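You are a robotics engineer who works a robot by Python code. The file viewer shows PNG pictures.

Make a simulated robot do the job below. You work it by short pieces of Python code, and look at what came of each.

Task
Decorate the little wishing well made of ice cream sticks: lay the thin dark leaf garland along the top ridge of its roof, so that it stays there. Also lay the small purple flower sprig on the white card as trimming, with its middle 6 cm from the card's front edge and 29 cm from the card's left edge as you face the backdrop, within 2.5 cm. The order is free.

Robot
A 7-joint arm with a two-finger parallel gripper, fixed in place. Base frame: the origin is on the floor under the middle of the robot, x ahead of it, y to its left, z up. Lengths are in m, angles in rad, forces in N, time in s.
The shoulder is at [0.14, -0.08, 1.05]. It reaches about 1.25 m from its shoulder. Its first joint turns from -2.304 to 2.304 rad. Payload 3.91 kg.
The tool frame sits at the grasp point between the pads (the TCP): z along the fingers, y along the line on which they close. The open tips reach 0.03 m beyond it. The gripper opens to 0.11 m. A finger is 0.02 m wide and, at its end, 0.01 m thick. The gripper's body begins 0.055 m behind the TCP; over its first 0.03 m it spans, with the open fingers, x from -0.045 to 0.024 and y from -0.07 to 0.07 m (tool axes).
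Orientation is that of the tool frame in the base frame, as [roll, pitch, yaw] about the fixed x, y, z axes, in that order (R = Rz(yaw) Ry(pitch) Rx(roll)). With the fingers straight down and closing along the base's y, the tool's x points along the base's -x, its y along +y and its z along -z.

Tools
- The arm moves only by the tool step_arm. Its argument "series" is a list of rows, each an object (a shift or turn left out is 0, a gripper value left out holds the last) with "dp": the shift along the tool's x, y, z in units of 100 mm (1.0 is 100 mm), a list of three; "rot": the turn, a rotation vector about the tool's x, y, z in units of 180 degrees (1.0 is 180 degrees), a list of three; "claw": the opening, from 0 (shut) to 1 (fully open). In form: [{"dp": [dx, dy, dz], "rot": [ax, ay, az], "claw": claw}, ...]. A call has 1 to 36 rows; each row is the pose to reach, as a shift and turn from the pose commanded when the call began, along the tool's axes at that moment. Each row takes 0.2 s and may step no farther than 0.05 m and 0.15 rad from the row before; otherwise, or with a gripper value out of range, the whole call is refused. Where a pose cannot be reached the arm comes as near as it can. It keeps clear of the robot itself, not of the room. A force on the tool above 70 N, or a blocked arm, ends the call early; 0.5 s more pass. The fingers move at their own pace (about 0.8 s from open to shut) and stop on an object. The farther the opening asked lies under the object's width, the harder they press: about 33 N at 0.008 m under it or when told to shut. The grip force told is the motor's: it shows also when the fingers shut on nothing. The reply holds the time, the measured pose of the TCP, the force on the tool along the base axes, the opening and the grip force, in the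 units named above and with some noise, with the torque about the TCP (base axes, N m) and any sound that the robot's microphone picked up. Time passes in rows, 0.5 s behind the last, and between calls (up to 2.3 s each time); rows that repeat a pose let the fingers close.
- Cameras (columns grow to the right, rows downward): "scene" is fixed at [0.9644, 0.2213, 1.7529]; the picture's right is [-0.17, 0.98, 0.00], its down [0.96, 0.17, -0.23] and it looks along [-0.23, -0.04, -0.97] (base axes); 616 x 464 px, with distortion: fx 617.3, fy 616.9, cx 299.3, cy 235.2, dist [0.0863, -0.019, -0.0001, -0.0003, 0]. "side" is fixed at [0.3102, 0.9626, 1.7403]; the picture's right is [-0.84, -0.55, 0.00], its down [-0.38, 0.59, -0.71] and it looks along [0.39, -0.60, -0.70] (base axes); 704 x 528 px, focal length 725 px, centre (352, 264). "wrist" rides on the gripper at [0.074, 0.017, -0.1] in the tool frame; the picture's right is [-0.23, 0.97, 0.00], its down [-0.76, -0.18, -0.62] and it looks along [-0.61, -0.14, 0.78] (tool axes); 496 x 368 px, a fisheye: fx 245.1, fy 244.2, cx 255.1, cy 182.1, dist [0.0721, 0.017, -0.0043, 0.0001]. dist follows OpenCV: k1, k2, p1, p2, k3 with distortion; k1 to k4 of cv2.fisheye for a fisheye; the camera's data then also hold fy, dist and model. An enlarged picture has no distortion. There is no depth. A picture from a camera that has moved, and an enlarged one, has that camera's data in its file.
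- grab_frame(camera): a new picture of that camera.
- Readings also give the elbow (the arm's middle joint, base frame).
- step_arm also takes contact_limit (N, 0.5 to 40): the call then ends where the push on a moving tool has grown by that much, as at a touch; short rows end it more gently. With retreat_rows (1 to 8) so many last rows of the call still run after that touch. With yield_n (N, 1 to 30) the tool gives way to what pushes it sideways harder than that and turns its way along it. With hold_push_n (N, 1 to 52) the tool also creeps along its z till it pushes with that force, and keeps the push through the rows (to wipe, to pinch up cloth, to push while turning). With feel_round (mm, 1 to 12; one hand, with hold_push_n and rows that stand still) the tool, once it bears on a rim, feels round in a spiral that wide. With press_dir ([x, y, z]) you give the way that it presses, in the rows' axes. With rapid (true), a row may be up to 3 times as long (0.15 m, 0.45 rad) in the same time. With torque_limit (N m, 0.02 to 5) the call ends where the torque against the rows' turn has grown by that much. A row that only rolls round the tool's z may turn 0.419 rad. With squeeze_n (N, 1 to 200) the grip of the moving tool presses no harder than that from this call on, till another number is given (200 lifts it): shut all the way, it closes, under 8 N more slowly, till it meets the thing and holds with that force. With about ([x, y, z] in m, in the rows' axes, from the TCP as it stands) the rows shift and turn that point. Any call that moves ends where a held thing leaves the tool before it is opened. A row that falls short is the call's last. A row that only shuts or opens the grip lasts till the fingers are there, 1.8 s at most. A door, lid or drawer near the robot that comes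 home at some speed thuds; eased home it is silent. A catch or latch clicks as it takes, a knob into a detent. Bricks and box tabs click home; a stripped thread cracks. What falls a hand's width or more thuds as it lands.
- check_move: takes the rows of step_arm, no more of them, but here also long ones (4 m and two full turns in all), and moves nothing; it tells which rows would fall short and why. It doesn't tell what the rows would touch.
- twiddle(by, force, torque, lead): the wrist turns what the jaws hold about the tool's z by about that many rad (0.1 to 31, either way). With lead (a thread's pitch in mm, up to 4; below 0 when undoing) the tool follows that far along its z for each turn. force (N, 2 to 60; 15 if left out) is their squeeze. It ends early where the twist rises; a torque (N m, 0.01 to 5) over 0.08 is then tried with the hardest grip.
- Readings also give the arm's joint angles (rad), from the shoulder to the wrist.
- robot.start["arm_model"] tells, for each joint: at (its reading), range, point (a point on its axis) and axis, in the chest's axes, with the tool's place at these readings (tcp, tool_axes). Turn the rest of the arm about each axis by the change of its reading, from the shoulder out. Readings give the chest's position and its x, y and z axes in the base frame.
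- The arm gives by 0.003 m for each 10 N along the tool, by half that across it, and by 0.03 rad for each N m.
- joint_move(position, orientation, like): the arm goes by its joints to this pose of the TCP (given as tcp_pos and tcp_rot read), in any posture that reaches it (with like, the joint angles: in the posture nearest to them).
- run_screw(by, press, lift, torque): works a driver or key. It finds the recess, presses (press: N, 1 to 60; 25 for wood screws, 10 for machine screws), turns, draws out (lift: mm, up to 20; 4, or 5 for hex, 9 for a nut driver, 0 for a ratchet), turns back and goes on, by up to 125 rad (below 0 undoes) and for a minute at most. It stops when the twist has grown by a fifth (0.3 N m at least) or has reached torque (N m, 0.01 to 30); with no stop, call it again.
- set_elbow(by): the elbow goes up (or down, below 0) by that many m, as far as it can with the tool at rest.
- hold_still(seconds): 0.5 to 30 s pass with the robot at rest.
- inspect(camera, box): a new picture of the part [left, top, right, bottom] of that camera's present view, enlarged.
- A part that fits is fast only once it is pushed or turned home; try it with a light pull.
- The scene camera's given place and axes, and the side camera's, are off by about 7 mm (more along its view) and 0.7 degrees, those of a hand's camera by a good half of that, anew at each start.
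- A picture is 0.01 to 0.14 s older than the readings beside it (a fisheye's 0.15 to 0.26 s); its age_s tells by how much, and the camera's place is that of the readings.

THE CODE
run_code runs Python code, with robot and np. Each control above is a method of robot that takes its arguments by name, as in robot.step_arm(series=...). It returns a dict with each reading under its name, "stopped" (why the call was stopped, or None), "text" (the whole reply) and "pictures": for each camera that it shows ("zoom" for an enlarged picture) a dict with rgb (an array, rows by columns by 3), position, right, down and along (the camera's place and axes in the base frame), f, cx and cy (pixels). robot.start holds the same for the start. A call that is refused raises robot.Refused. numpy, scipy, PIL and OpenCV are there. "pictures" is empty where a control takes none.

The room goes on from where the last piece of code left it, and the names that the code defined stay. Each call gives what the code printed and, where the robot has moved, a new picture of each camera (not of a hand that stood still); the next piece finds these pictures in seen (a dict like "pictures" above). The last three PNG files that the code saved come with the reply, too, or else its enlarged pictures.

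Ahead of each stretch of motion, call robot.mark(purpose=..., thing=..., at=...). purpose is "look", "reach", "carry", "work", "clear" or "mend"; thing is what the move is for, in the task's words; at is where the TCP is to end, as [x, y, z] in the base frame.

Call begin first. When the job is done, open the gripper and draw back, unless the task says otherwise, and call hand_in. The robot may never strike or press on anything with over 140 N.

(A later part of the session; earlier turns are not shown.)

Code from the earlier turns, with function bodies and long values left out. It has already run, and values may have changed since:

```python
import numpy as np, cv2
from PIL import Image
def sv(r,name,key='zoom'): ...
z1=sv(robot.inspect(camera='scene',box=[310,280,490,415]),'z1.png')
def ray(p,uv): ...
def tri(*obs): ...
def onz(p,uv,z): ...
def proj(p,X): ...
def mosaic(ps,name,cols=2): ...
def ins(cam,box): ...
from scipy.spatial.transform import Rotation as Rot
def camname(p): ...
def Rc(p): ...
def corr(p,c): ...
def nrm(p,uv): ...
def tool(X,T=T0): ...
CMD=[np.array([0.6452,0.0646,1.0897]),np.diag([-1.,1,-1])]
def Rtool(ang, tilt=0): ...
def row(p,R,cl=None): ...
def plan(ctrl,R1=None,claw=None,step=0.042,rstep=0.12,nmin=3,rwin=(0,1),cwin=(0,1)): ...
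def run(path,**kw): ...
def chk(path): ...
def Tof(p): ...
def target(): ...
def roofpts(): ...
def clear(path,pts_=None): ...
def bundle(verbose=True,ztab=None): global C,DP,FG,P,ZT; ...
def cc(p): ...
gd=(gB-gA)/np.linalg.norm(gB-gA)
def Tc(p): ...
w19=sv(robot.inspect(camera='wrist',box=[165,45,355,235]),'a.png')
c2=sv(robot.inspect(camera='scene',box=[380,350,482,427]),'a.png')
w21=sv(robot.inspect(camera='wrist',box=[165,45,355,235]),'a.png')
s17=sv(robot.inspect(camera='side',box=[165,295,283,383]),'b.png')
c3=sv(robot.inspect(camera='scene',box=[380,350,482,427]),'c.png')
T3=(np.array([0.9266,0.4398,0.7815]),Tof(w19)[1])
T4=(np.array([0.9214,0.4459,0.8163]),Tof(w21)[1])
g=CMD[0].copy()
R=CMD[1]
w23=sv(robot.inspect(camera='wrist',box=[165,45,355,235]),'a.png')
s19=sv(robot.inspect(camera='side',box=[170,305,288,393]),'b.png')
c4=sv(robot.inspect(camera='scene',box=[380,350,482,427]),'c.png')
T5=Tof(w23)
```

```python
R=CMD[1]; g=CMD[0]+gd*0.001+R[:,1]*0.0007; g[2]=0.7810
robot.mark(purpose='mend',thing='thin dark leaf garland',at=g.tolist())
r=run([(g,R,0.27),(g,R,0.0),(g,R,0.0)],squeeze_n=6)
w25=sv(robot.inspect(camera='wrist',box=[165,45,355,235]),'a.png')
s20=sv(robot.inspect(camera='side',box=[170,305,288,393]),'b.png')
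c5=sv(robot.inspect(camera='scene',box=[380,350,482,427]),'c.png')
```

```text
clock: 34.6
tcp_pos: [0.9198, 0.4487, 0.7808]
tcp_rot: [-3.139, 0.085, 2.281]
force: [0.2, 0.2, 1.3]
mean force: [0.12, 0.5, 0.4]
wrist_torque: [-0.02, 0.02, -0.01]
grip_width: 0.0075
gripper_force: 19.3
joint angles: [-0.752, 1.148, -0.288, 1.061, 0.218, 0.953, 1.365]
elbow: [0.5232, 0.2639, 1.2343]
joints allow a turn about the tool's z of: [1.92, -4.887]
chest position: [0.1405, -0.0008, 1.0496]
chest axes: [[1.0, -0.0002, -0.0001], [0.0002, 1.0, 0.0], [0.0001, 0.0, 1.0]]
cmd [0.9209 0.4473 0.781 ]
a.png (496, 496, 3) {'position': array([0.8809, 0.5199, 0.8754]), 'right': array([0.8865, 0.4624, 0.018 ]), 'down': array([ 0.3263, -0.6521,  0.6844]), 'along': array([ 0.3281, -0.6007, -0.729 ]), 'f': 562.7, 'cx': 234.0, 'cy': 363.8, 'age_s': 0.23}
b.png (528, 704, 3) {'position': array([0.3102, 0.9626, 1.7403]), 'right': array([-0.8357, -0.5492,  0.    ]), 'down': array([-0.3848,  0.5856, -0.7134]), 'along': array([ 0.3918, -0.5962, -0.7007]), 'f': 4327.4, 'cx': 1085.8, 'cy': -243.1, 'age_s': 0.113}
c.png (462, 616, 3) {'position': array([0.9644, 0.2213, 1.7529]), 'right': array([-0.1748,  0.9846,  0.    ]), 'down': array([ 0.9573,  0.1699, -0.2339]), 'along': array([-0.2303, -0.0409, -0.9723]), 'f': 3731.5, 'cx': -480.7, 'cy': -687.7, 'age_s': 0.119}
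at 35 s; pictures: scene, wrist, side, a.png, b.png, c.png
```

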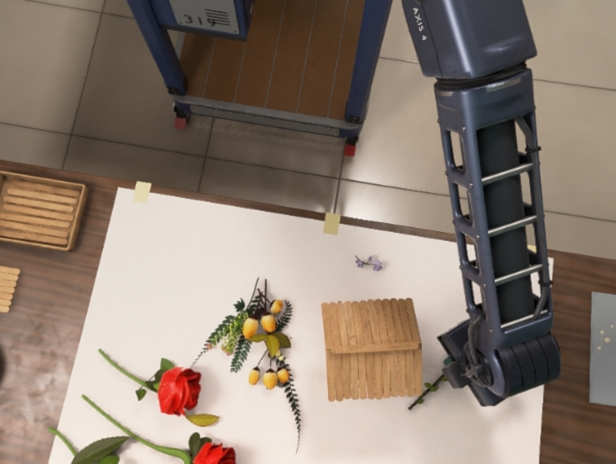

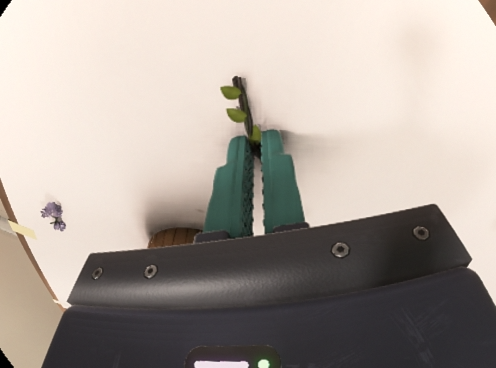

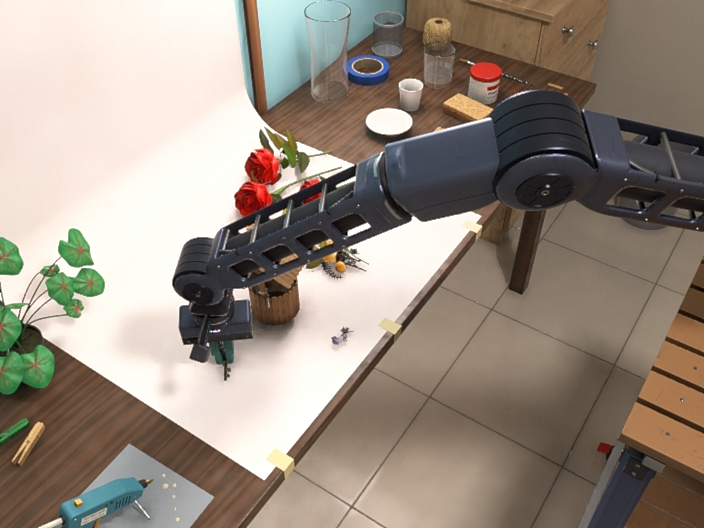

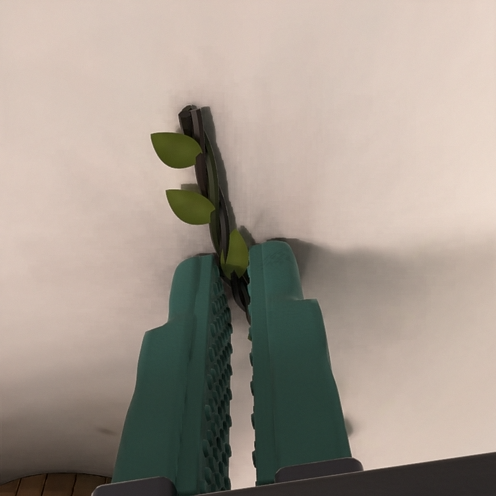

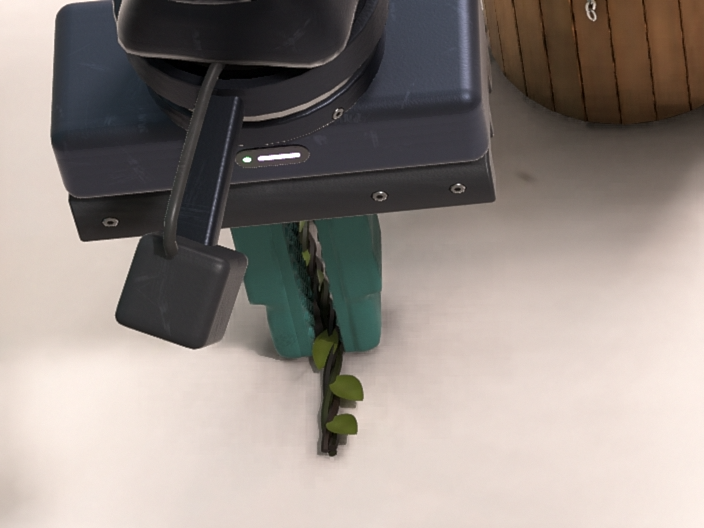

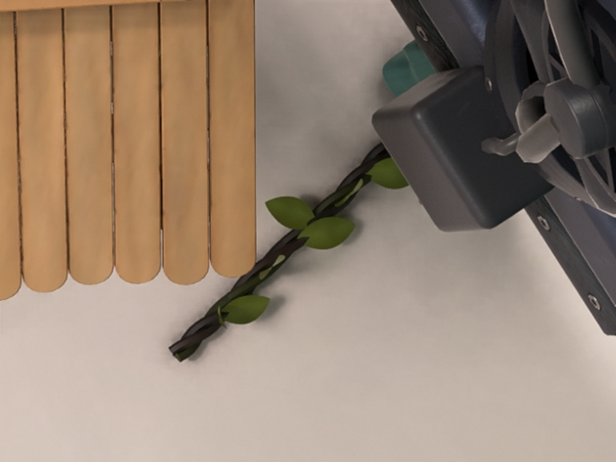

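```python
T6=(CMD[0].copy(),CMD[1].copy()); Tw=Tof(w25); zc=ZT+0.0028
G=[onz(cc(c5),uv,zc) for uv in [(175,355),(219,312),(302,230),(380,154)]]
G+=[onz(cc(w25),uv,zc+Tw[0][2]-0.7815)+np.r_[(T6[0]-Tw[0])[:2],0.7815-Tw[0][2]] for uv in [(228,270),(220,240),(210,190),(192,112)]]
G=np.array(G); print(np.array([tool(x,T6) for x in G]).round(4))
sl=np.r_[0,np.cumsum(np.linalg.norm(np.diff(G,axis=0),axis=1))]; print(sl[-1])
GS=np.array([[np.interp(s,sl,G[:,j]) for j in range(3)] for s in np.linspace(0,sl[-1],29)])
gc=GS.mean(0); v=np.linalg.svd(GS[:,:2]-gc[:2])[2][0]; v*=np.sign(v[1]); print(gc,np.degrees(np.arctan2(v[1],v[0])),((GS[:,:2]-gc[:2])@[v[1],-v[0]]*1000).round(1))
rm=(P['ridgeL']+P['ridgeR'])/2; rd=P['ridgeL']-P['ridgeR']; rd[2]=0; rd/=np.linalg.norm(rd); rn=np.array([rd[1],-rd[0],0])
dyaw=np.arctan2(rd[1],rd[0])-np.arctan2(v[1],v[0]); Rz=Rot.from_rotvec([0,0,dyaw]).as_matrix()
pp=rm+[0,0,0.0028]+rn*0.0003+Rz@(T6[0]-gc); RP=Rz@T6[1]; print(np.degrees(dyaw),pp)
GT=(GS-T6[0])@T6[1]
def gclear(path):
    X=roofpts(); return [round(float(np.min(np.linalg.norm((p+GT@R.T)[:,None]-X[None],axis=2))),3) for p,R,_ in path]
pd=plan([CMD[0]+[-0.005,0.03,0.07],[0.905,0.50,1.02],[0.915,0.39,1.02],pp+[0,0,0.02]],RP,step=0.03,rwin=(0.3,0.92))
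print(len(pd),clear(pd),gclear(pd)); print(np.array([a[0] for a in pd]).round(3)); chk(pd)
```

```text
[[-0.0938  0.0177  0.0338]
 [-0.0784  0.0147  0.0325]
 [-0.0491  0.0087  0.0299]
 [-0.0214  0.0033  0.0275]
 [ 0.0053 -0.0018  0.0252]
 [ 0.0141 -0.0016  0.0244]
 [ 0.0271 -0.0006  0.0233]
 [ 0.0443  0.0002  0.0217]]
0.14059413599870646
[0.94295984 0.43029059 0.75547761] 139.19808993053783 [ 2.   1.8  1.5  1.3  1.   0.8  0.5  0.2 -0.1 -0.3 -0.6 -0.8 -1.  -1.3
 -1.5 -1.7 -2.  -2.2 -2.4 -2.6 -2.8 -2.2 -1.4 -0.3  0.8  1.9  2.8  3.8
  4.8]
-35.99877672009645 [0.91713805 0.3310657  0.95287393]
17 {'body': 0.0371, 'front': 0.039, 'ring': 0.0335, 'cam': 0.1143, 'wrist': 0.0277, 'fingers': 0.0188} [0.129, 0.119, 0.104, 0.085, 0.065, 0.046, 0.03, 0.025, 0.035, 0.043, 0.048, 0.049, 0.046, 0.039, 0.031, 0.025, 0.022]
[[0.921 0.449 0.784]
 [0.92  0.453 0.795]
 [0.919 0.458 0.811]
 [0.917 0.463 0.832]
 [0.916 0.466 0.855]
 [0.915 0.468 0.88 ]
 [0.914 0.468 0.904]
 [0.913 0.464 0.928]
 [0.912 0.457 0.952]
 [0.912 0.444 0.973]
 [0.912 0.426 0.988]
 [0.913 0.403 0.996]
 [0.915 0.379 0.995]
 [0.916 0.358 0.989]
 [0.917 0.343 0.981]
 [0.917 0.334 0.975]
 [0.917 0.331 0.973]]
every row is in reach
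at 35 s; pictures: scene, wrist, side
```

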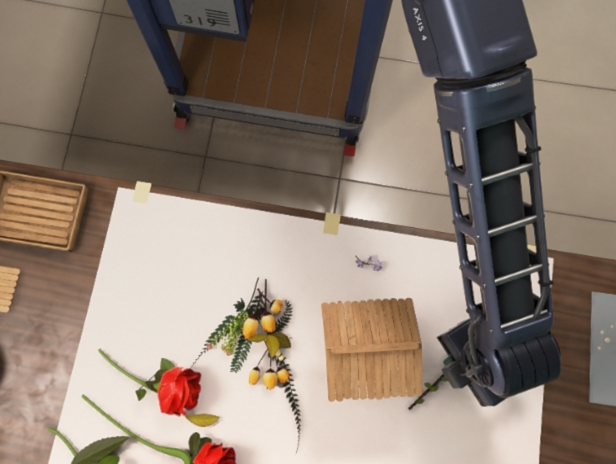

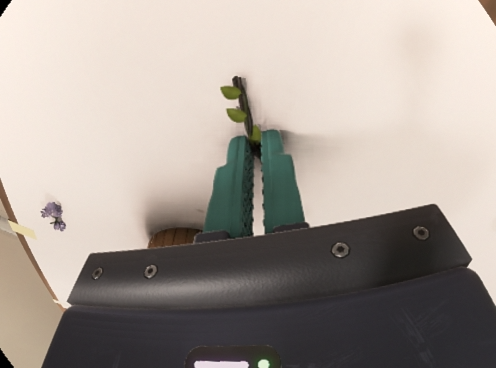

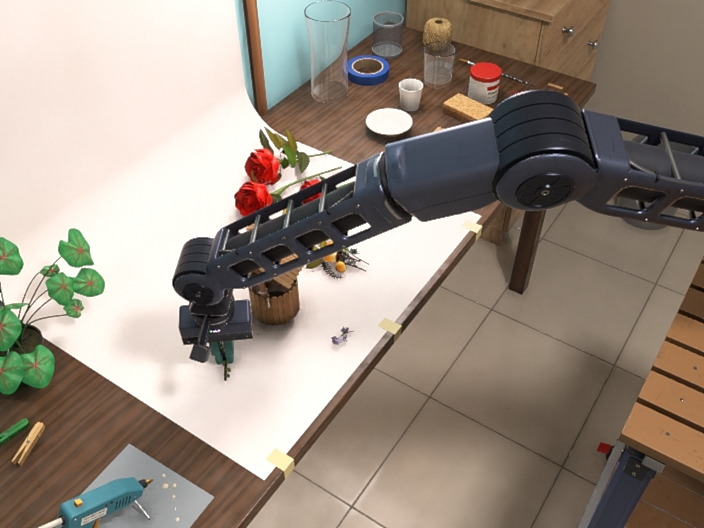

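```python
robot.mark(purpose='carry',thing='thin dark leaf garland',at=pp.tolist())
r=run(pd)
w26=sv(robot.inspect(camera='wrist',box=[160,40,360,240]),'a.png')
s21=sv(robot.inspect(camera='side',box=[208,200,326,288]),'b.png')
c6=sv(robot.inspect(camera='scene',box=[305,310,407,387]),'c.png')
```

```text
clock: 38.5
tcp_pos: [0.9181, 0.3309, 0.9728]
tcp_rot: [-3.139, 0.091, 1.657]
force: [-0.7, -0.7, 0.4]
wrist_torque: [0.0, 0.04, -0.02]
grip_width: 0.0074
gripper_force: 19.2
joint angles: [-0.759, 0.878, -0.461, 1.246, 0.295, 1.124, 1.796]
elbow: [0.4731, 0.2097, 1.366]
joints allow a turn about the tool's z of: [1.571, -5.411]
chest position: [0.1405, -0.0008, 1.0496]
chest axes: [[1.0, -0.0002, -0.0001], [0.0002, 1.0, 0.0], [0.0001, 0.0, 1.0]]
cmd [0.9171 0.3311 0.9729]
a.png (496, 496, 3) {'position': array([0.9302, 0.4138, 1.0659]), 'right': array([ 0.9895, -0.1435,  0.0185]), 'down': array([-0.1165, -0.7142,  0.6902]), 'along': array([-0.0859, -0.6851, -0.7234]), 'f': 528.3, 'cx': 234.4, 'cy': 358.6, 'age_s': 0.215}
b.png (528, 704, 3) {'position': array([0.3102, 0.9626, 1.7403]), 'right': array([-0.8357, -0.5492,  0.    ]), 'down': array([-0.3848,  0.5856, -0.7134]), 'along': array([ 0.3918, -0.5962, -0.7007]), 'f': 4327.4, 'cx': 859.1, 'cy': 383.3, 'age_s': 0.131}
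c.png (462, 616, 3) {'position': array([0.9644, 0.2213, 1.7529]), 'right': array([-0.1748,  0.9846,  0.    ]), 'down': array([ 0.9573,  0.1699, -0.2339]), 'along': array([-0.2303, -0.0409, -0.9723]), 'f': 3723.6, 'cx': -33.0, 'cy': -449.8, 'age_s': 0.104}
at 39 s; pictures: scene, wrist, side, a.png, b.png, c.png
```

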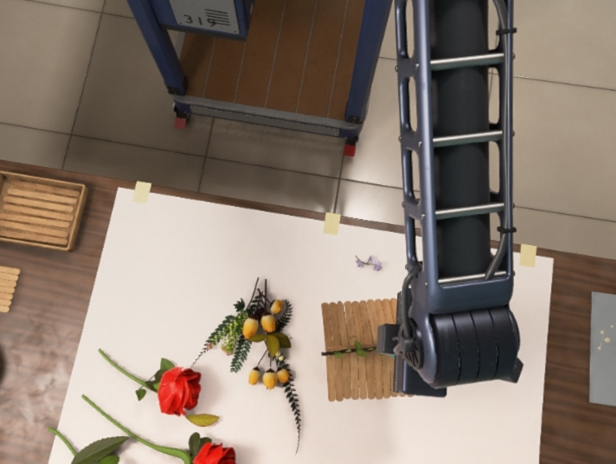

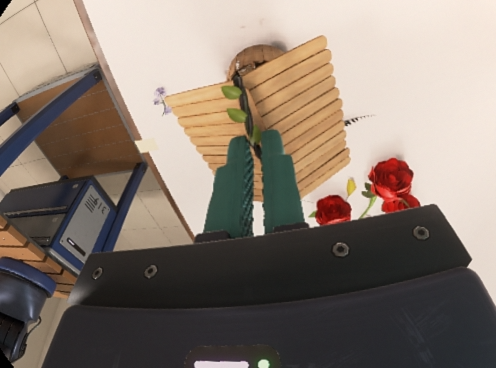

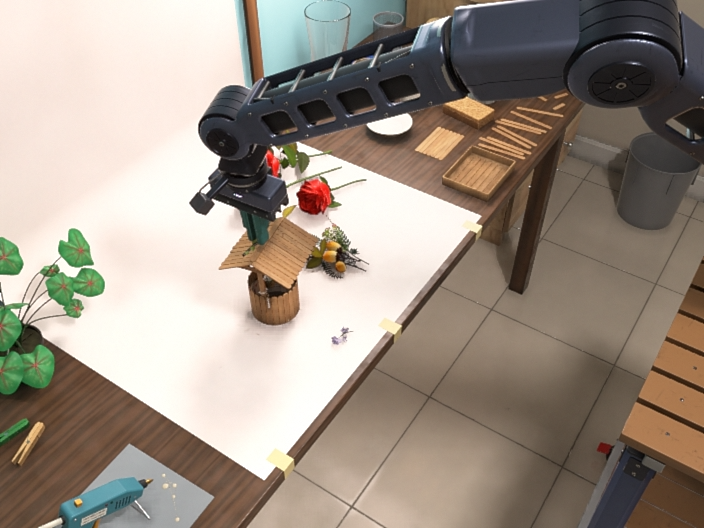

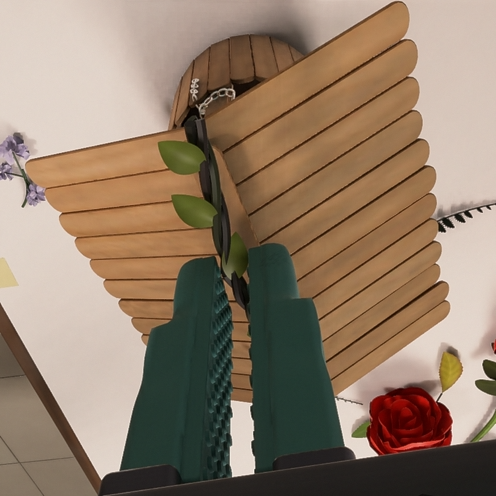

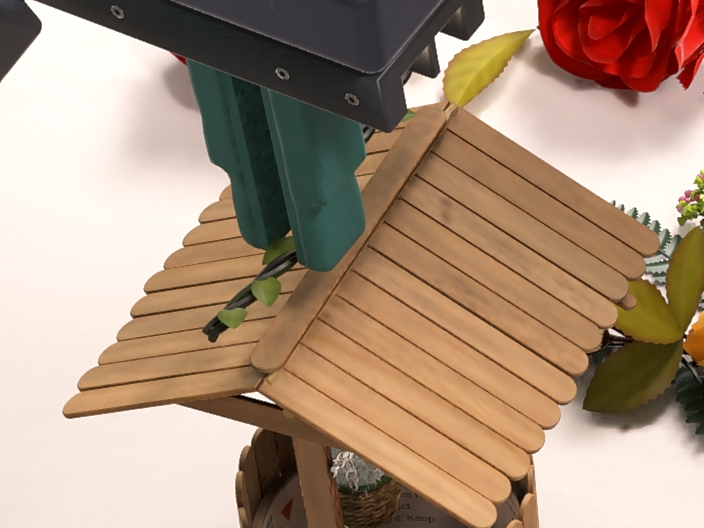

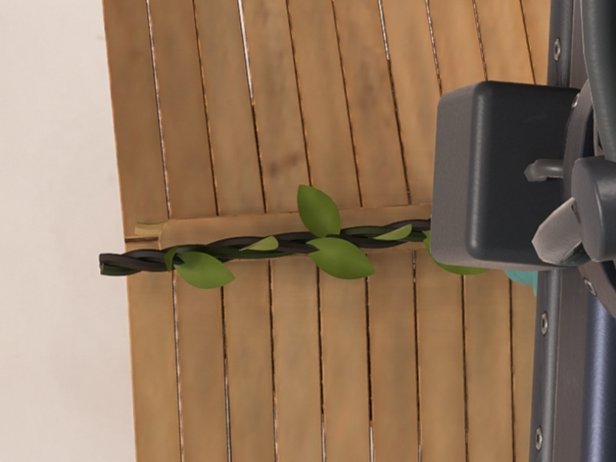

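```python
def rl(X): X=np.array(X)-rm; return (np.array([X@rd,X@rn,X[2]])*1000).round(1)
zr=rm[2]
print('garland scene'); 
for uv in [(100,264),(160,260),(230,249),(295,243),(360,237),(428,230)]: print(rl(onz(cc(c6),uv,zr+0.0228)))
print('stick front edge c6',[rl(onz(cc(c6),uv,zr)) for uv in [(190,219),(280,213),(420,205)]])
print('stick edges z1',[rl(onz(cc(z1),uv,zr)) for uv in [(92,228),(92,253.5),(355,212.5),(357,237.5)]])
print('model',[rl(CMD[0]+CMD[1]@x) for x in GT[::4]])
for nm,a,b in [('B',(194,123),(210,333)),('L1',(158,142),(235,328)),('L2',(171,195),(270,305))]:
    X,e=tri((cc(w26),a),(cc(s21),b)); print(nm,rl(X),e)
for k in ('ridgeL','eaveFL','eaveBL','eaveBR'): print(k,proj(cc(w26),P[k]).round(1))
print('garland wrist',[rl(onz(cc(w26),uv,zr+0.0228)) for uv in [(194,123),(211,190),(221,240),(229,272),(243,300)]])
print('stick back edge wrist',[rl(onz(cc(w26),uv,zr)) for uv in [(226,162),(248,212),(260,240)]])
w27=sv(robot.inspect(camera='wrist',box=[205,65,285,145]),'a.png')
```

```text
garland scene
[-70.5   4.2  22.8]
[-57.8   4.2  22.8]
[-43.    2.8  22.8]
[-29.3   2.5  22.8]
[-15.6   2.1  22.8]
[-1.2  1.5 22.8]
stick front edge c6 [array([-49.6,  -4.7,   0. ]), array([-30.1,  -4.8,   0. ]), array([ 0.3, -4.6,  0. ])]
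stick edges z1 [array([-49.3,  -4.9,   0. ]), array([-50. ,   4.6,   0. ]), array([50.7, -4.5,  0. ]), array([50.5,  4.9,  0. ])]
model [array([-70.1,   2.3,  22.8]), array([-50. ,   1.3,  22.8]), array([-30. ,   0.2,  22.8]), array([-9.9, -0.7, 22.8]), array([10.1, -1.7, 22.8]), array([30.2, -2.5, 22.8]), array([49.9,  1.1, 22.8]), array([69.6,  5.1, 22.8])]
B [67.3  7.3 20. ] [0.0002, 0.0002]
L1 [67.9 -0.7 25. ] [0.0, 0.0]
L2 [54.8 -4.2 22.7] [0.0, 0.0]
ridgeL [188.5 141.8]
eaveFL [ 19.8 170.3]
eaveBL [399.9   5.5]
eaveBR [445.5 302.2]
garland wrist [array([68. ,  7.8, 22.8]), array([52.5,  5.1, 22.8]), array([39.1,  2.1, 22.8]), array([29.2,  0.4, 22.8]), array([19. ,  0.5, 22.8])]
stick back edge wrist [array([48.2,  7.3,  0. ]), array([31.9,  7.6,  0. ]), array([21.8,  7.8,  0. ])]
a.png (496, 496, 3) {'position': array([0.9302, 0.4138, 1.0659]), 'right': array([ 0.9895, -0.1435,  0.0185]), 'down': array([-0.1165, -0.7142,  0.6902]), 'along': array([-0.0859, -0.6851, -0.7234]), 'f': 1366.4, 'cx': 308.9, 'cy': 704.8, 'age_s': 0.215}
at 39 s; pictures: a.png
```

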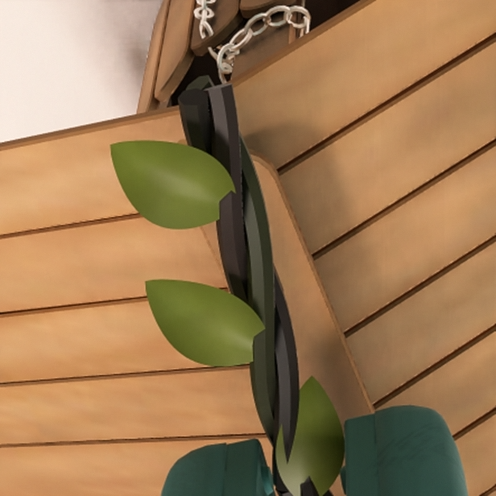

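```python
print(Tof(w26)[0])
g=pp-rn*0.0012+[0,0,0.004]
robot.mark(purpose='carry',thing='thin dark leaf garland',at=(pp-rn*0.0012).tolist())
r=run(plan([g],step=0.004),contact_limit=2)
w28=sv(robot.inspect(camera='wrist',box=[200,70,295,165]),'a.png')
s22=sv(robot.inspect(camera='side',box=[220,215,308,281]),'b.png')
c7=sv(robot.inspect(camera='scene',box=[305,310,407,387]),'c.png')
print(Tof(w28)[0])
```

```text
[0.92045609 0.33022554 0.9729687 ]
clock: 40.2
tcp_pos: [0.9149, 0.3299, 0.9562]
tcp_rot: [-3.139, 0.091, 1.657]
force: [-1.1, -1.0, 0.1]
wrist_torque: [0.01, -0.01, 0.0]
grip_width: 0.0074
gripper_force: 18.9
joint angles: [-0.761, 0.885, -0.456, 1.265, 0.298, 1.098, 1.794]
elbow: [0.475, 0.2097, 1.3606]
joints allow a turn about the tool's z of: [1.571, -5.411]
chest position: [0.1405, -0.0008, 1.0496]
chest axes: [[1.0, -0.0002, -0.0001], [0.0002, 1.0, 0.0], [0.0001, 0.0, 1.0]]
cmd [0.916  0.3308 0.9569]
a.png (496, 496, 3) {'position': array([0.9256, 0.4119, 1.051 ]), 'right': array([ 0.9897, -0.1418,  0.0189]), 'down': array([-0.1157, -0.7155,  0.6889]), 'along': array([-0.0842, -0.684 , -0.7246]), 'f': 1175.3, 'cx': 287.4, 'cy': 578.4, 'age_s': 0.223}
b.png (528, 704, 3) {'position': array([0.3102, 0.9626, 1.7403]), 'right': array([-0.8357, -0.5492,  0.    ]), 'down': array([-0.3848,  0.5856, -0.7134]), 'along': array([ 0.3918, -0.5962, -0.7007]), 'f': 5802.7, 'cx': 1056.0, 'cy': 392.0, 'age_s': 0.106}
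c.png (462, 616, 3) {'position': array([0.9644, 0.2213, 1.7529]), 'right': array([-0.1748,  0.9846,  0.    ]), 'down': array([ 0.9573,  0.1699, -0.2339]), 'along': array([-0.2303, -0.0409, -0.9723]), 'f': 3723.6, 'cx': -33.0, 'cy': -449.8, 'age_s': 0.112}
[0.91606396 0.32846466 0.95792225]
at 40 s; pictures: scene, wrist, side, a.png, b.png, c.png
```

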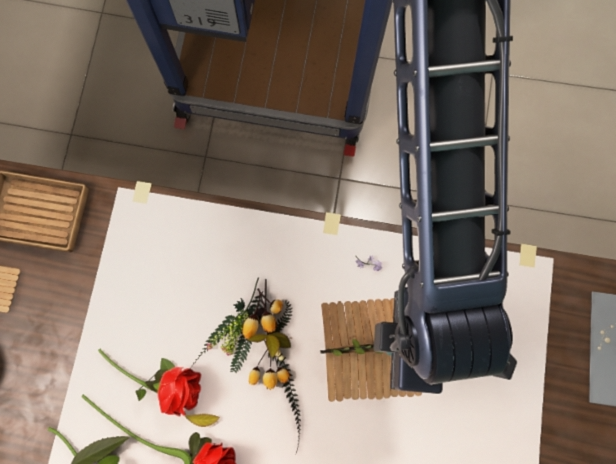

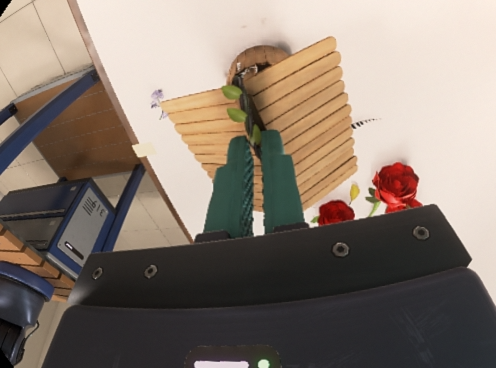

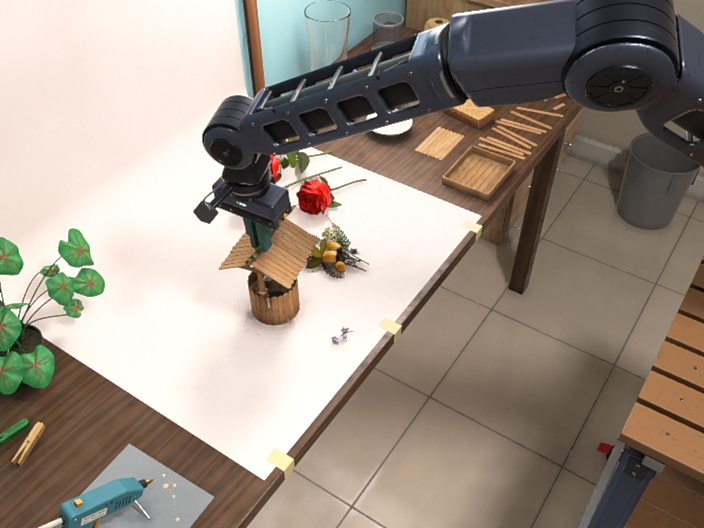

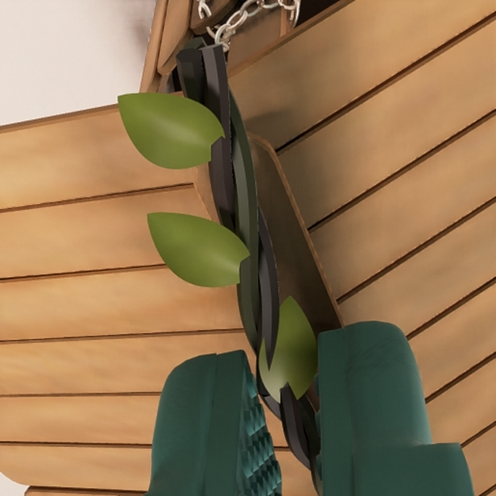

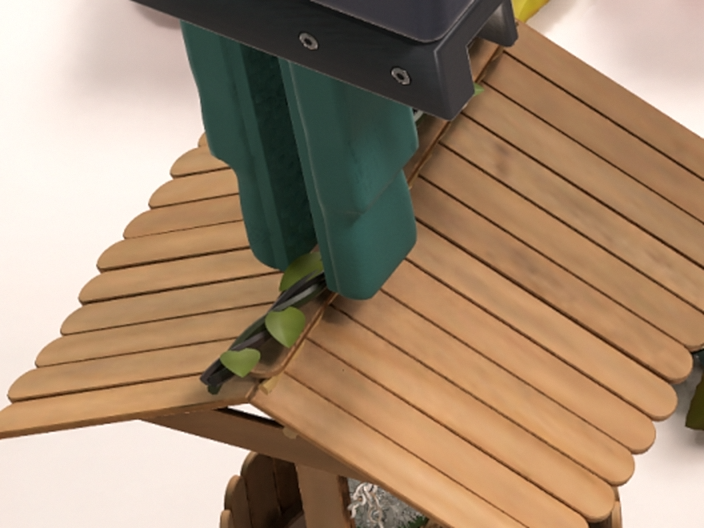

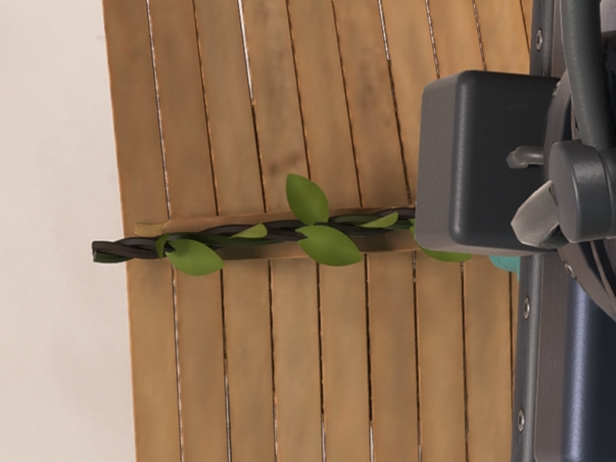

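```python
h=0.0068
print('scene',[rl(onz(cc(c7),uv,zr+h)) for uv in [(92,252),(150,248),(220,238),(283,232),(345,226),(412,218)]])
print('wrist stick back',[rl(onz(cc(w28),uv,zr)) for uv in [(274,158),(335,315)]],'front',[rl(onz(cc(w28),uv,zr)) for uv in [(193,185),(208,220)]])
print('wrist garland',[rl(onz(cc(w28),uv,zr+h)) for uv in [(202,55),(235,180),(259,300),(270,370),(303,440)]])
for nm,a,b in [('B',(202,55),(210,384)),('L1',(117,96),(243,378)),('L2',(147,213),(290,348))]:
    X,e=tri((cc(w28),a),(cc(s22),b)); print(nm,rl(X),e)
```

```text
scene [array([-71.5,   1.2,   6.8]), array([-59. ,   1.1,   6.8]), array([-43.9,  -0. ,   6.8]), array([-30.3,  -0.5,   6.8]), array([-17. ,  -0.9,   6.8]), array([-2.5, -1.7,  6.8])]
wrist stick back [array([51.6,  4.8,  0. ]), array([30.4,  4.4,  0. ])] front [array([52.1, -4.8,  0. ]), array([47.6, -4.9,  0. ])]
wrist garland [array([66.8,  3.2,  6.8]), array([53.8,  1.2,  6.8]), array([39.5, -1.9,  6.8]), array([30.3, -4.3,  6.8]), array([19. , -4.3,  6.8])]
B [66.9  3.4  5. ] [0.0008, 0.0008]
L1 [68.1 -4.9 10.6] [0.0006, 0.0006]
L2 [54.9 -8.4  8. ] [0.0005, 0.0005]
at 40 s; pictures: none, as the robot has not moved
```

```python
g=CMD[0]+rn*0.001+rd*0.0015; g[2]=pp[2]-0.0002
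robot.mark(purpose='carry',thing='thin dark leaf garland',at=g.tolist())
g1=g.copy(); g1[2]+=0.002
r=run(plan([g1,g],step=0.0016),contact_limit=1.5)
w29=sv(robot.inspect(camera='wrist',box=[200,70,295,165]),'a.png')
s23=sv(robot.inspect(camera='side',box=[220,215,308,281]),'b.png')
c8=sv(robot.inspect(camera='scene',box=[305,310,407,387]),'c.png')
print(Tof(w29)[0])
```

```text
clock: 41.7
tcp_pos: [0.9171, 0.3321, 0.954]
tcp_rot: [-3.139, 0.091, 1.657]
force: [-0.7, 0.3, 0.3]
wrist_torque: [0.02, 0.01, -0.03]
grip_width: 0.0075
gripper_force: 19.6
joint angles: [-0.759, 0.892, -0.454, 1.258, 0.3, 1.098, 1.796]
elbow: [0.4771, 0.214, 1.357]
joints allow a turn about the tool's z of: [1.571, -5.411]
chest position: [0.1405, -0.0008, 1.0496]
chest axes: [[1.0, -0.0002, -0.0001], [0.0002, 1.0, 0.0], [0.0001, 0.0, 1.0]]
stopped in row 4: the force on the tool changed by as much as was asked; the commanded pose now lies on the row's line, as far along as the tool got
cmd [0.9171 0.3321 0.954 ]
a.png (496, 496, 3) {'position': array([0.9273, 0.4132, 1.0482]), 'right': array([ 0.9898, -0.1407,  0.0202]), 'down': array([-0.1158, -0.7156,  0.6888]), 'along': array([-0.0825, -0.6842, -0.7246]), 'f': 1175.3, 'cx': 287.4, 'cy': 578.4, 'age_s': 0.21}
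b.png (528, 704, 3) {'position': array([0.3102, 0.9626, 1.7403]), 'right': array([-0.8357, -0.5492,  0.    ]), 'down': array([-0.3848,  0.5856, -0.7134]), 'along': array([ 0.3918, -0.5962, -0.7007]), 'f': 5802.7, 'cx': 1056.0, 'cy': 392.0, 'age_s': 0.126}
c.png (462, 616, 3) {'position': array([0.9644, 0.2213, 1.7529]), 'right': array([-0.1748,  0.9846,  0.    ]), 'down': array([ 0.9573,  0.1699, -0.2339]), 'along': array([-0.2303, -0.0409, -0.9723]), 'f': 3723.6, 'cx': -33.0, 'cy': -449.8, 'age_s': 0.099}
[0.91797756 0.32974442 0.95511875]
at 42 s; pictures: scene, wrist, side, a.png, b.png, c.png
```

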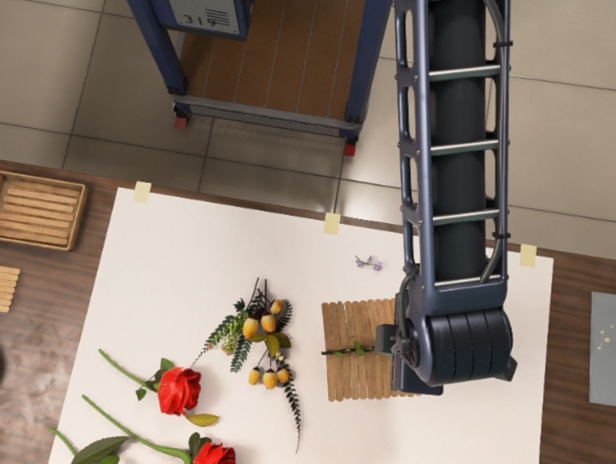

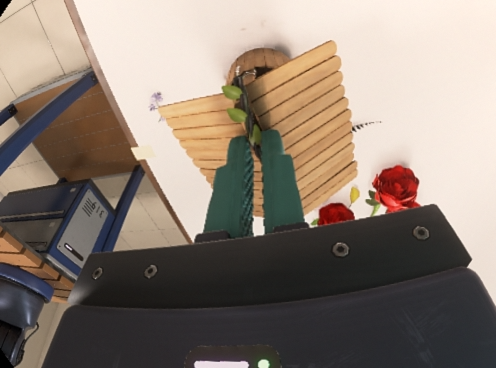

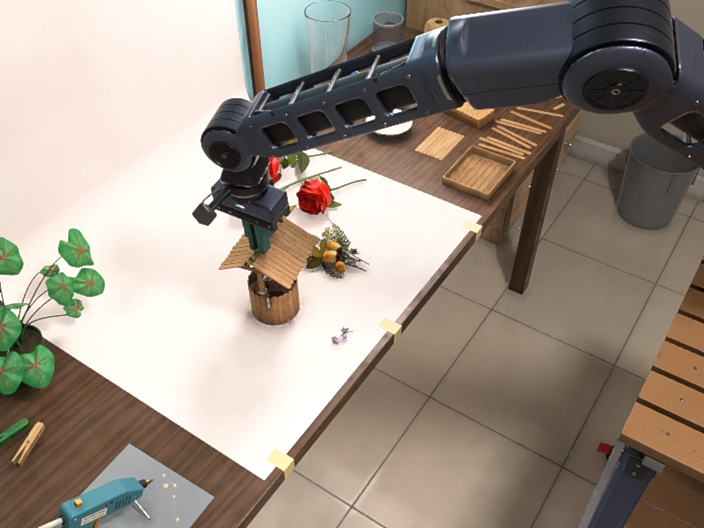

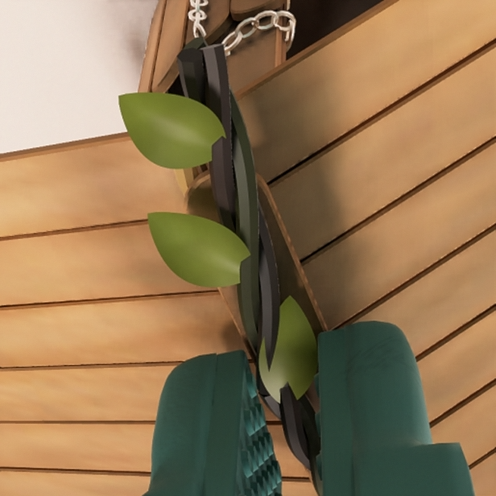

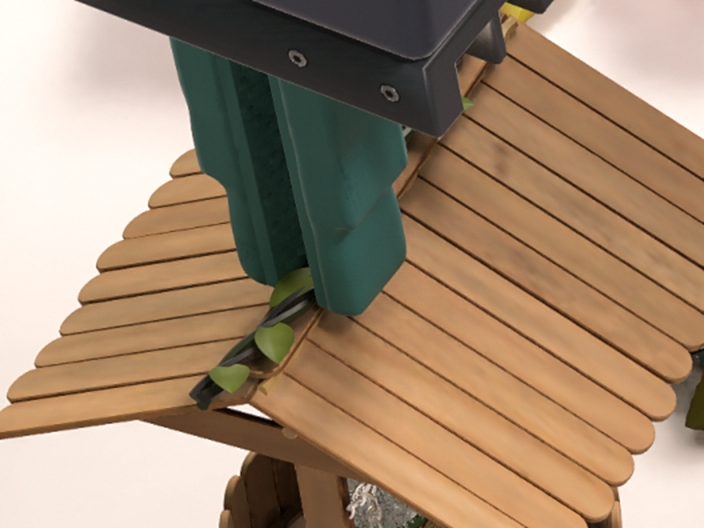

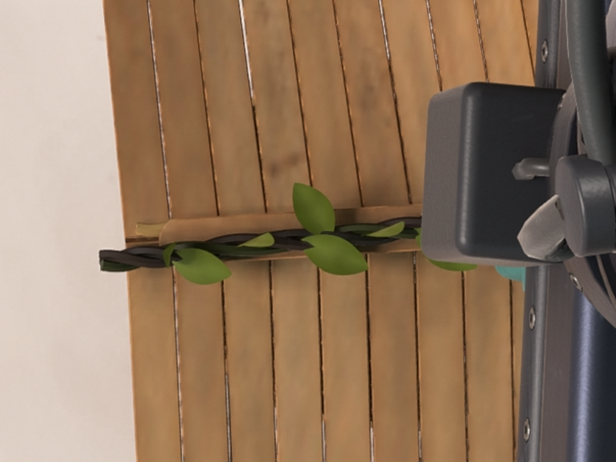

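```python
# wrist pose from the roof's stick ends (relative measure), then the garland's height
w30=ins('wrist',[150,30,370,250]); w31=ins('wrist',[295,30,365,100]); w32=ins('wrist',[150,85,220,155])
s24=ins('side',[232,240,280,276])
mosaic([w31,w32],'a.png'); Image.fromarray(s24['rgb']).save('b.png')
Xf=pp+[0,0,-0.028]; Xg=rm+rd*-0.03+[0,0,.005]
def J(p,X): return np.array([(proj(p,X+d*1e-3)-proj(p,X)) for d in np.eye(3)]).T
A=np.r_[J(cc(s23),Xf),J(cc(c8),Xg),-J(cc(w29),rm+rd*0.05)*0.4]
d=np.linalg.lstsq(A,np.r_[-11,16,6.5,9,np.array([-9,32])*0.4],rcond=None); print(d[0],d[1])
print('wrist stick back',[rl(onz(cc(w29),uv,zr)) for uv in [(265,188),(322,332)]],'front',[rl(onz(cc(w29),uv,zr)) for uv in [(187,210),(221,292),(243,342)]])
for nm,a,b in [('B',(203,55),(200,400)),('L1',(119,96),(232,393)),('L2',(148,213),(279,364))]:
    X,e=tri((cc(w29),a),(cc(s23),b)); print(nm,rl(X),e)
```

```text
[ 1.4692406   2.00235796 -3.57330385] [1.73866805]
wrist stick back [array([50.8,  5.3,  0. ]), array([31.3,  4.8,  0. ])] front [array([51.6, -3.8,  0. ]), array([40.8, -4.4,  0. ]), array([33.5, -4.6,  0. ])]
B [67.5  5.5  0.6] [0.0011, 0.0011]
L1 [68.8 -2.7  6.6] [0.001, 0.001]
L2 [55.6 -6.3  3.9] [0.001, 0.001]
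at 42 s; pictures: a.png, b.png
```

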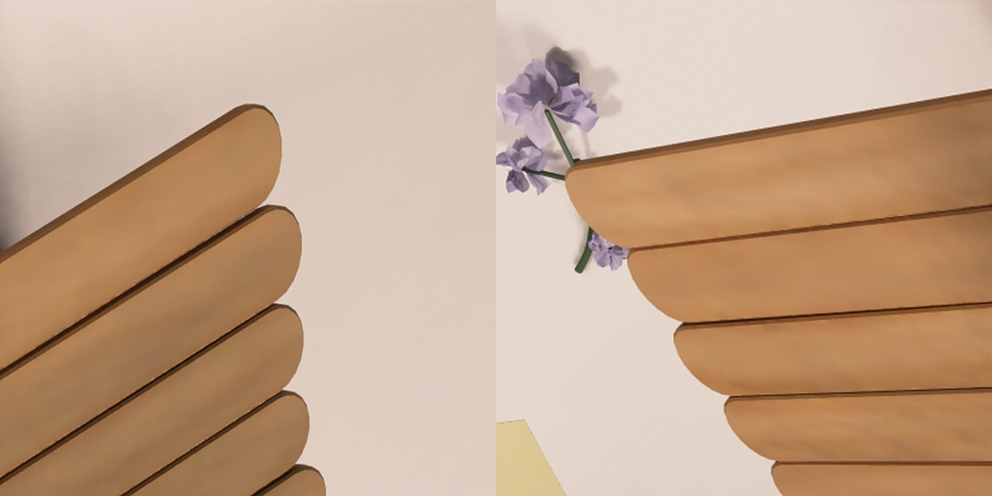

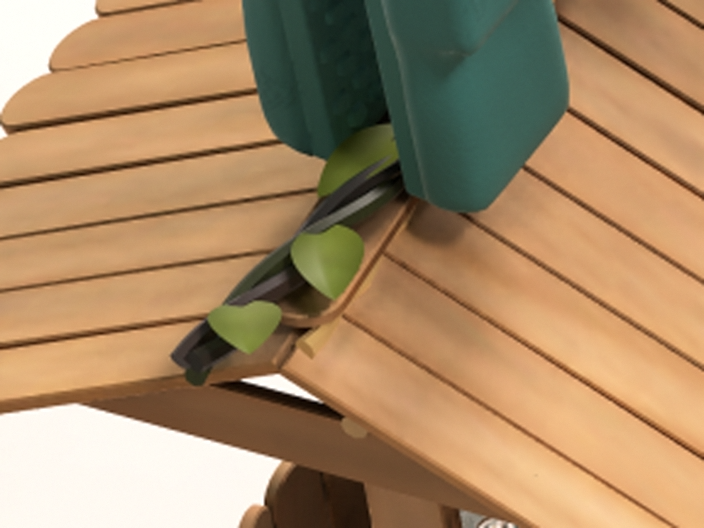

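```python
g=CMD[0].copy(); R=CMD[1]
robot.mark(purpose='clear',thing='thin dark leaf garland',at=g.tolist())
r=run([(g,R,c) for c in (0.11,0.27)])
w33=sv(robot.inspect(camera='wrist',box=[175,55,345,225]),'a.png')
s25=sv(robot.inspect(camera='side',box=[220,215,308,281]),'b.png')
c9=sv(robot.inspect(camera='scene',box=[305,310,407,387]),'c.png')
```

```text
clock: 42.5
tcp_pos: [0.9171, 0.3322, 0.9543]
tcp_rot: [-3.139, 0.091, 1.657]
force: [0.6, 0.1, 0.6]
mean force: [0.11, -0.09, 0.23]
wrist_torque: [0.0, 0.03, 0.0]
grip_width: 0.0297
gripper_force: 0.0
joint angles: [-0.759, 0.892, -0.454, 1.258, 0.3, 1.098, 1.796]
elbow: [0.4771, 0.214, 1.357]
joints allow a turn about the tool's z of: [1.571, -5.411]
chest position: [0.1405, -0.0008, 1.0496]
chest axes: [[1.0, -0.0002, -0.0001], [0.0002, 1.0, 0.0], [0.0001, 0.0, 1.0]]
cmd [0.9171 0.3321 0.954 ]
a.png (496, 496, 3) {'position': array([0.9274, 0.4132, 1.0485]), 'right': array([ 0.9898, -0.1407,  0.0199]), 'down': array([-0.1156, -0.7157,  0.6887]), 'along': array([-0.0827, -0.684 , -0.7247]), 'f': 642.7, 'cx': 232.4, 'cy': 375.7, 'age_s': 0.214}
b.png (528, 704, 3) {'position': array([0.3102, 0.9626, 1.7403]), 'right': array([-0.8357, -0.5492,  0.    ]), 'down': array([-0.3848,  0.5856, -0.7134]), 'along': array([ 0.3918, -0.5962, -0.7007]), 'f': 5802.7, 'cx': 1056.0, 'cy': 392.0, 'age_s': 0.13}
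c.png (462, 616, 3) {'position': array([0.9644, 0.2213, 1.7529]), 'right': array([-0.1748,  0.9846,  0.    ]), 'down': array([ 0.9573,  0.1699, -0.2339]), 'along': array([-0.2303, -0.0409, -0.9723]), 'f': 3723.6, 'cx': -33.0, 'cy': -449.8, 'age_s': 0.103}
at 42 s; pictures: scene, wrist, side, a.png, b.png, c.png
```

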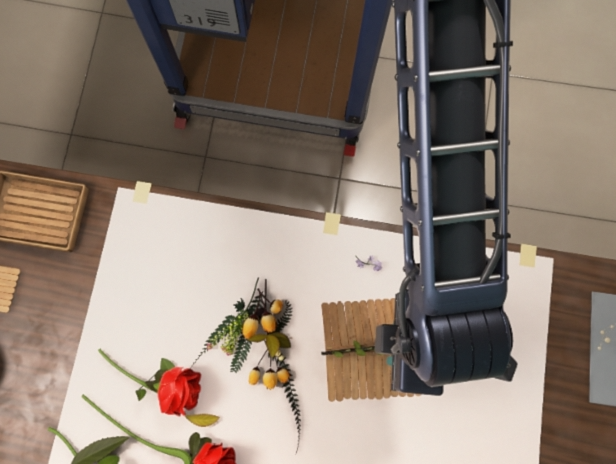

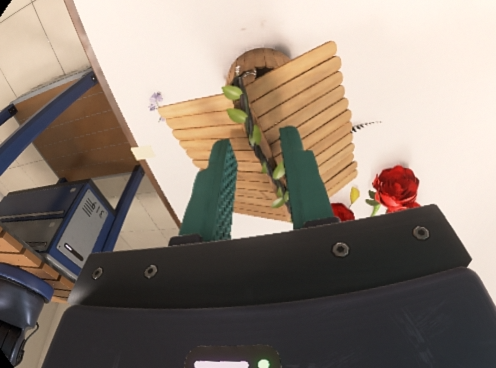

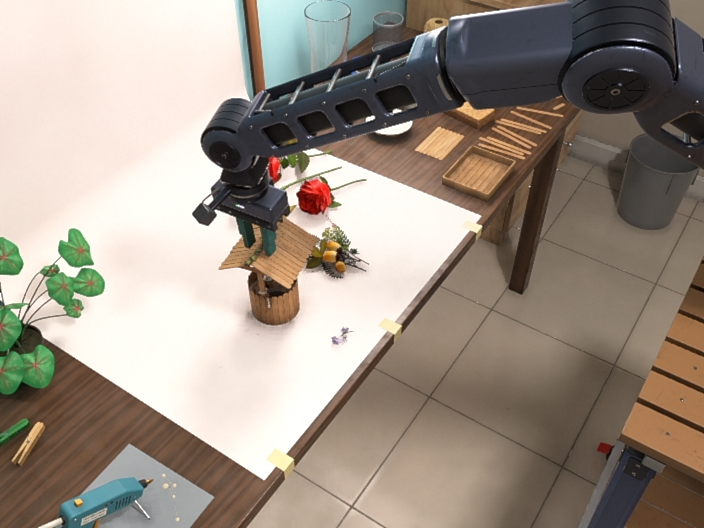

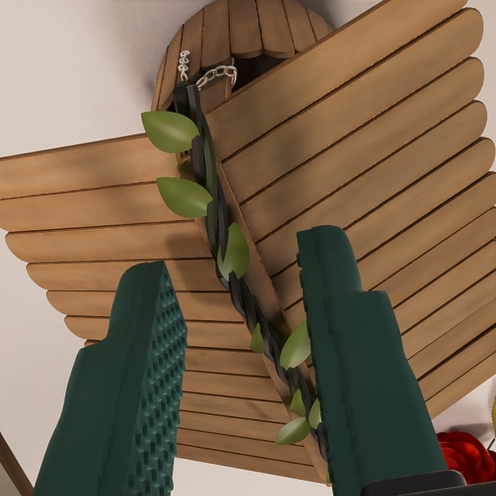

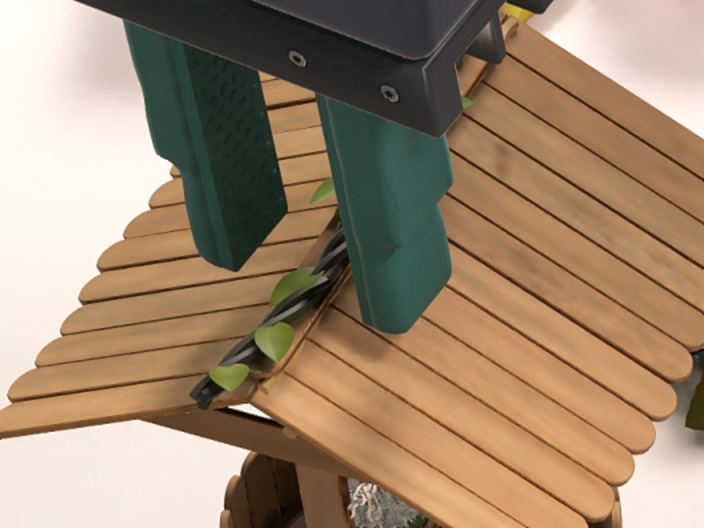

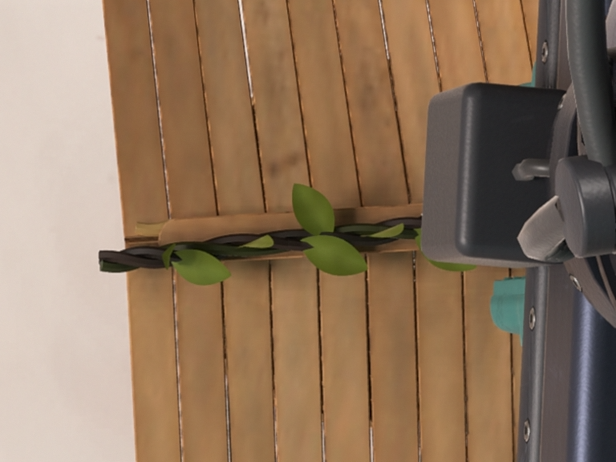

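```python
end=[0.82,0.39,1.10]
robot.mark(purpose='clear',thing='thin dark leaf garland',at=end)
pe=plan([CMD[0]-CMD[1][:,2]*0.07,CMD[0]-CMD[1][:,2]*0.125,end],claw=1.0,step=0.028)
print(np.array([np.r_[a[0],a[2]] for a in pe]).round(3))
r=run(pe)
c10=sv(robot.inspect(camera='scene',box=[310,280,490,415]),'a.png')
s26=sv(robot.inspect(camera='side',box=[215,210,333,298]),'b.png')
c11=sv(robot.inspect(camera='scene',box=[318,224,420,301]),'c.png')
```

```text
[[0.917 0.333 0.961 0.294]
 [0.917 0.334 0.979 0.36 ]
 [0.915 0.337 1.005 0.449]
 [0.91  0.342 1.03  0.542]
 [0.9   0.349 1.053 0.635]
 [0.884 0.358 1.072 0.728]
 [0.864 0.368 1.085 0.821]
 [0.842 0.379 1.094 0.91 ]
 [0.826 0.387 1.099 0.976]
 [0.82  0.39  1.1   1.   ]]
clock: 44.9
tcp_pos: [0.8204, 0.3903, 1.099]
tcp_rot: [-3.141, 0.087, 1.657]
force: [-0.1, -0.9, 0.1]
wrist_torque: [-0.02, 0.0, -0.01]
grip_width: 0.1075
gripper_force: 0.1
joint angles: [-0.918, 0.684, -0.485, 1.333, 0.232, 1.229, 1.925]
elbow: [0.382, 0.2035, 1.4402]
joints allow a turn about the tool's z of: [1.571, -5.585]
chest position: [0.1405, -0.0008, 1.0496]
chest axes: [[1.0, -0.0002, -0.0001], [0.0002, 1.0, 0.0], [0.0001, 0.0, 1.0]]
cmd [0.82 0.39 1.1 ]
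a.png (462, 616, 3) {'position': array([0.9644, 0.2213, 1.7529]), 'right': array([-0.1748,  0.9846,  0.    ]), 'down': array([ 0.9573,  0.1699, -0.2339]), 'along': array([-0.2303, -0.0409, -0.9723]), 'f': 2125.2, 'cx': -36.0, 'cy': -153.1, 'age_s': 0.118}
b.png (528, 704, 3) {'position': array([0.3102, 0.9626, 1.7403]), 'right': array([-0.8357, -0.5492,  0.    ]), 'down': array([-0.3848,  0.5856, -0.7134]), 'along': array([ 0.3918, -0.5962, -0.7007]), 'f': 4327.4, 'cx': 817.4, 'cy': 323.7, 'age_s': 0.112}
c.png (462, 616, 3) {'position': array([0.9644, 0.2213, 1.7529]), 'right': array([-0.1748,  0.9846,  0.    ]), 'down': array([ 0.9573,  0.1699, -0.2339]), 'along': array([-0.2303, -0.0409, -0.9723]), 'f': 3704.0, 'cx': -109.1, 'cy': 67.1, 'age_s': 0.118}
at 45 s; pictures: scene, wrist, side, a.png, b.png, c.png
```

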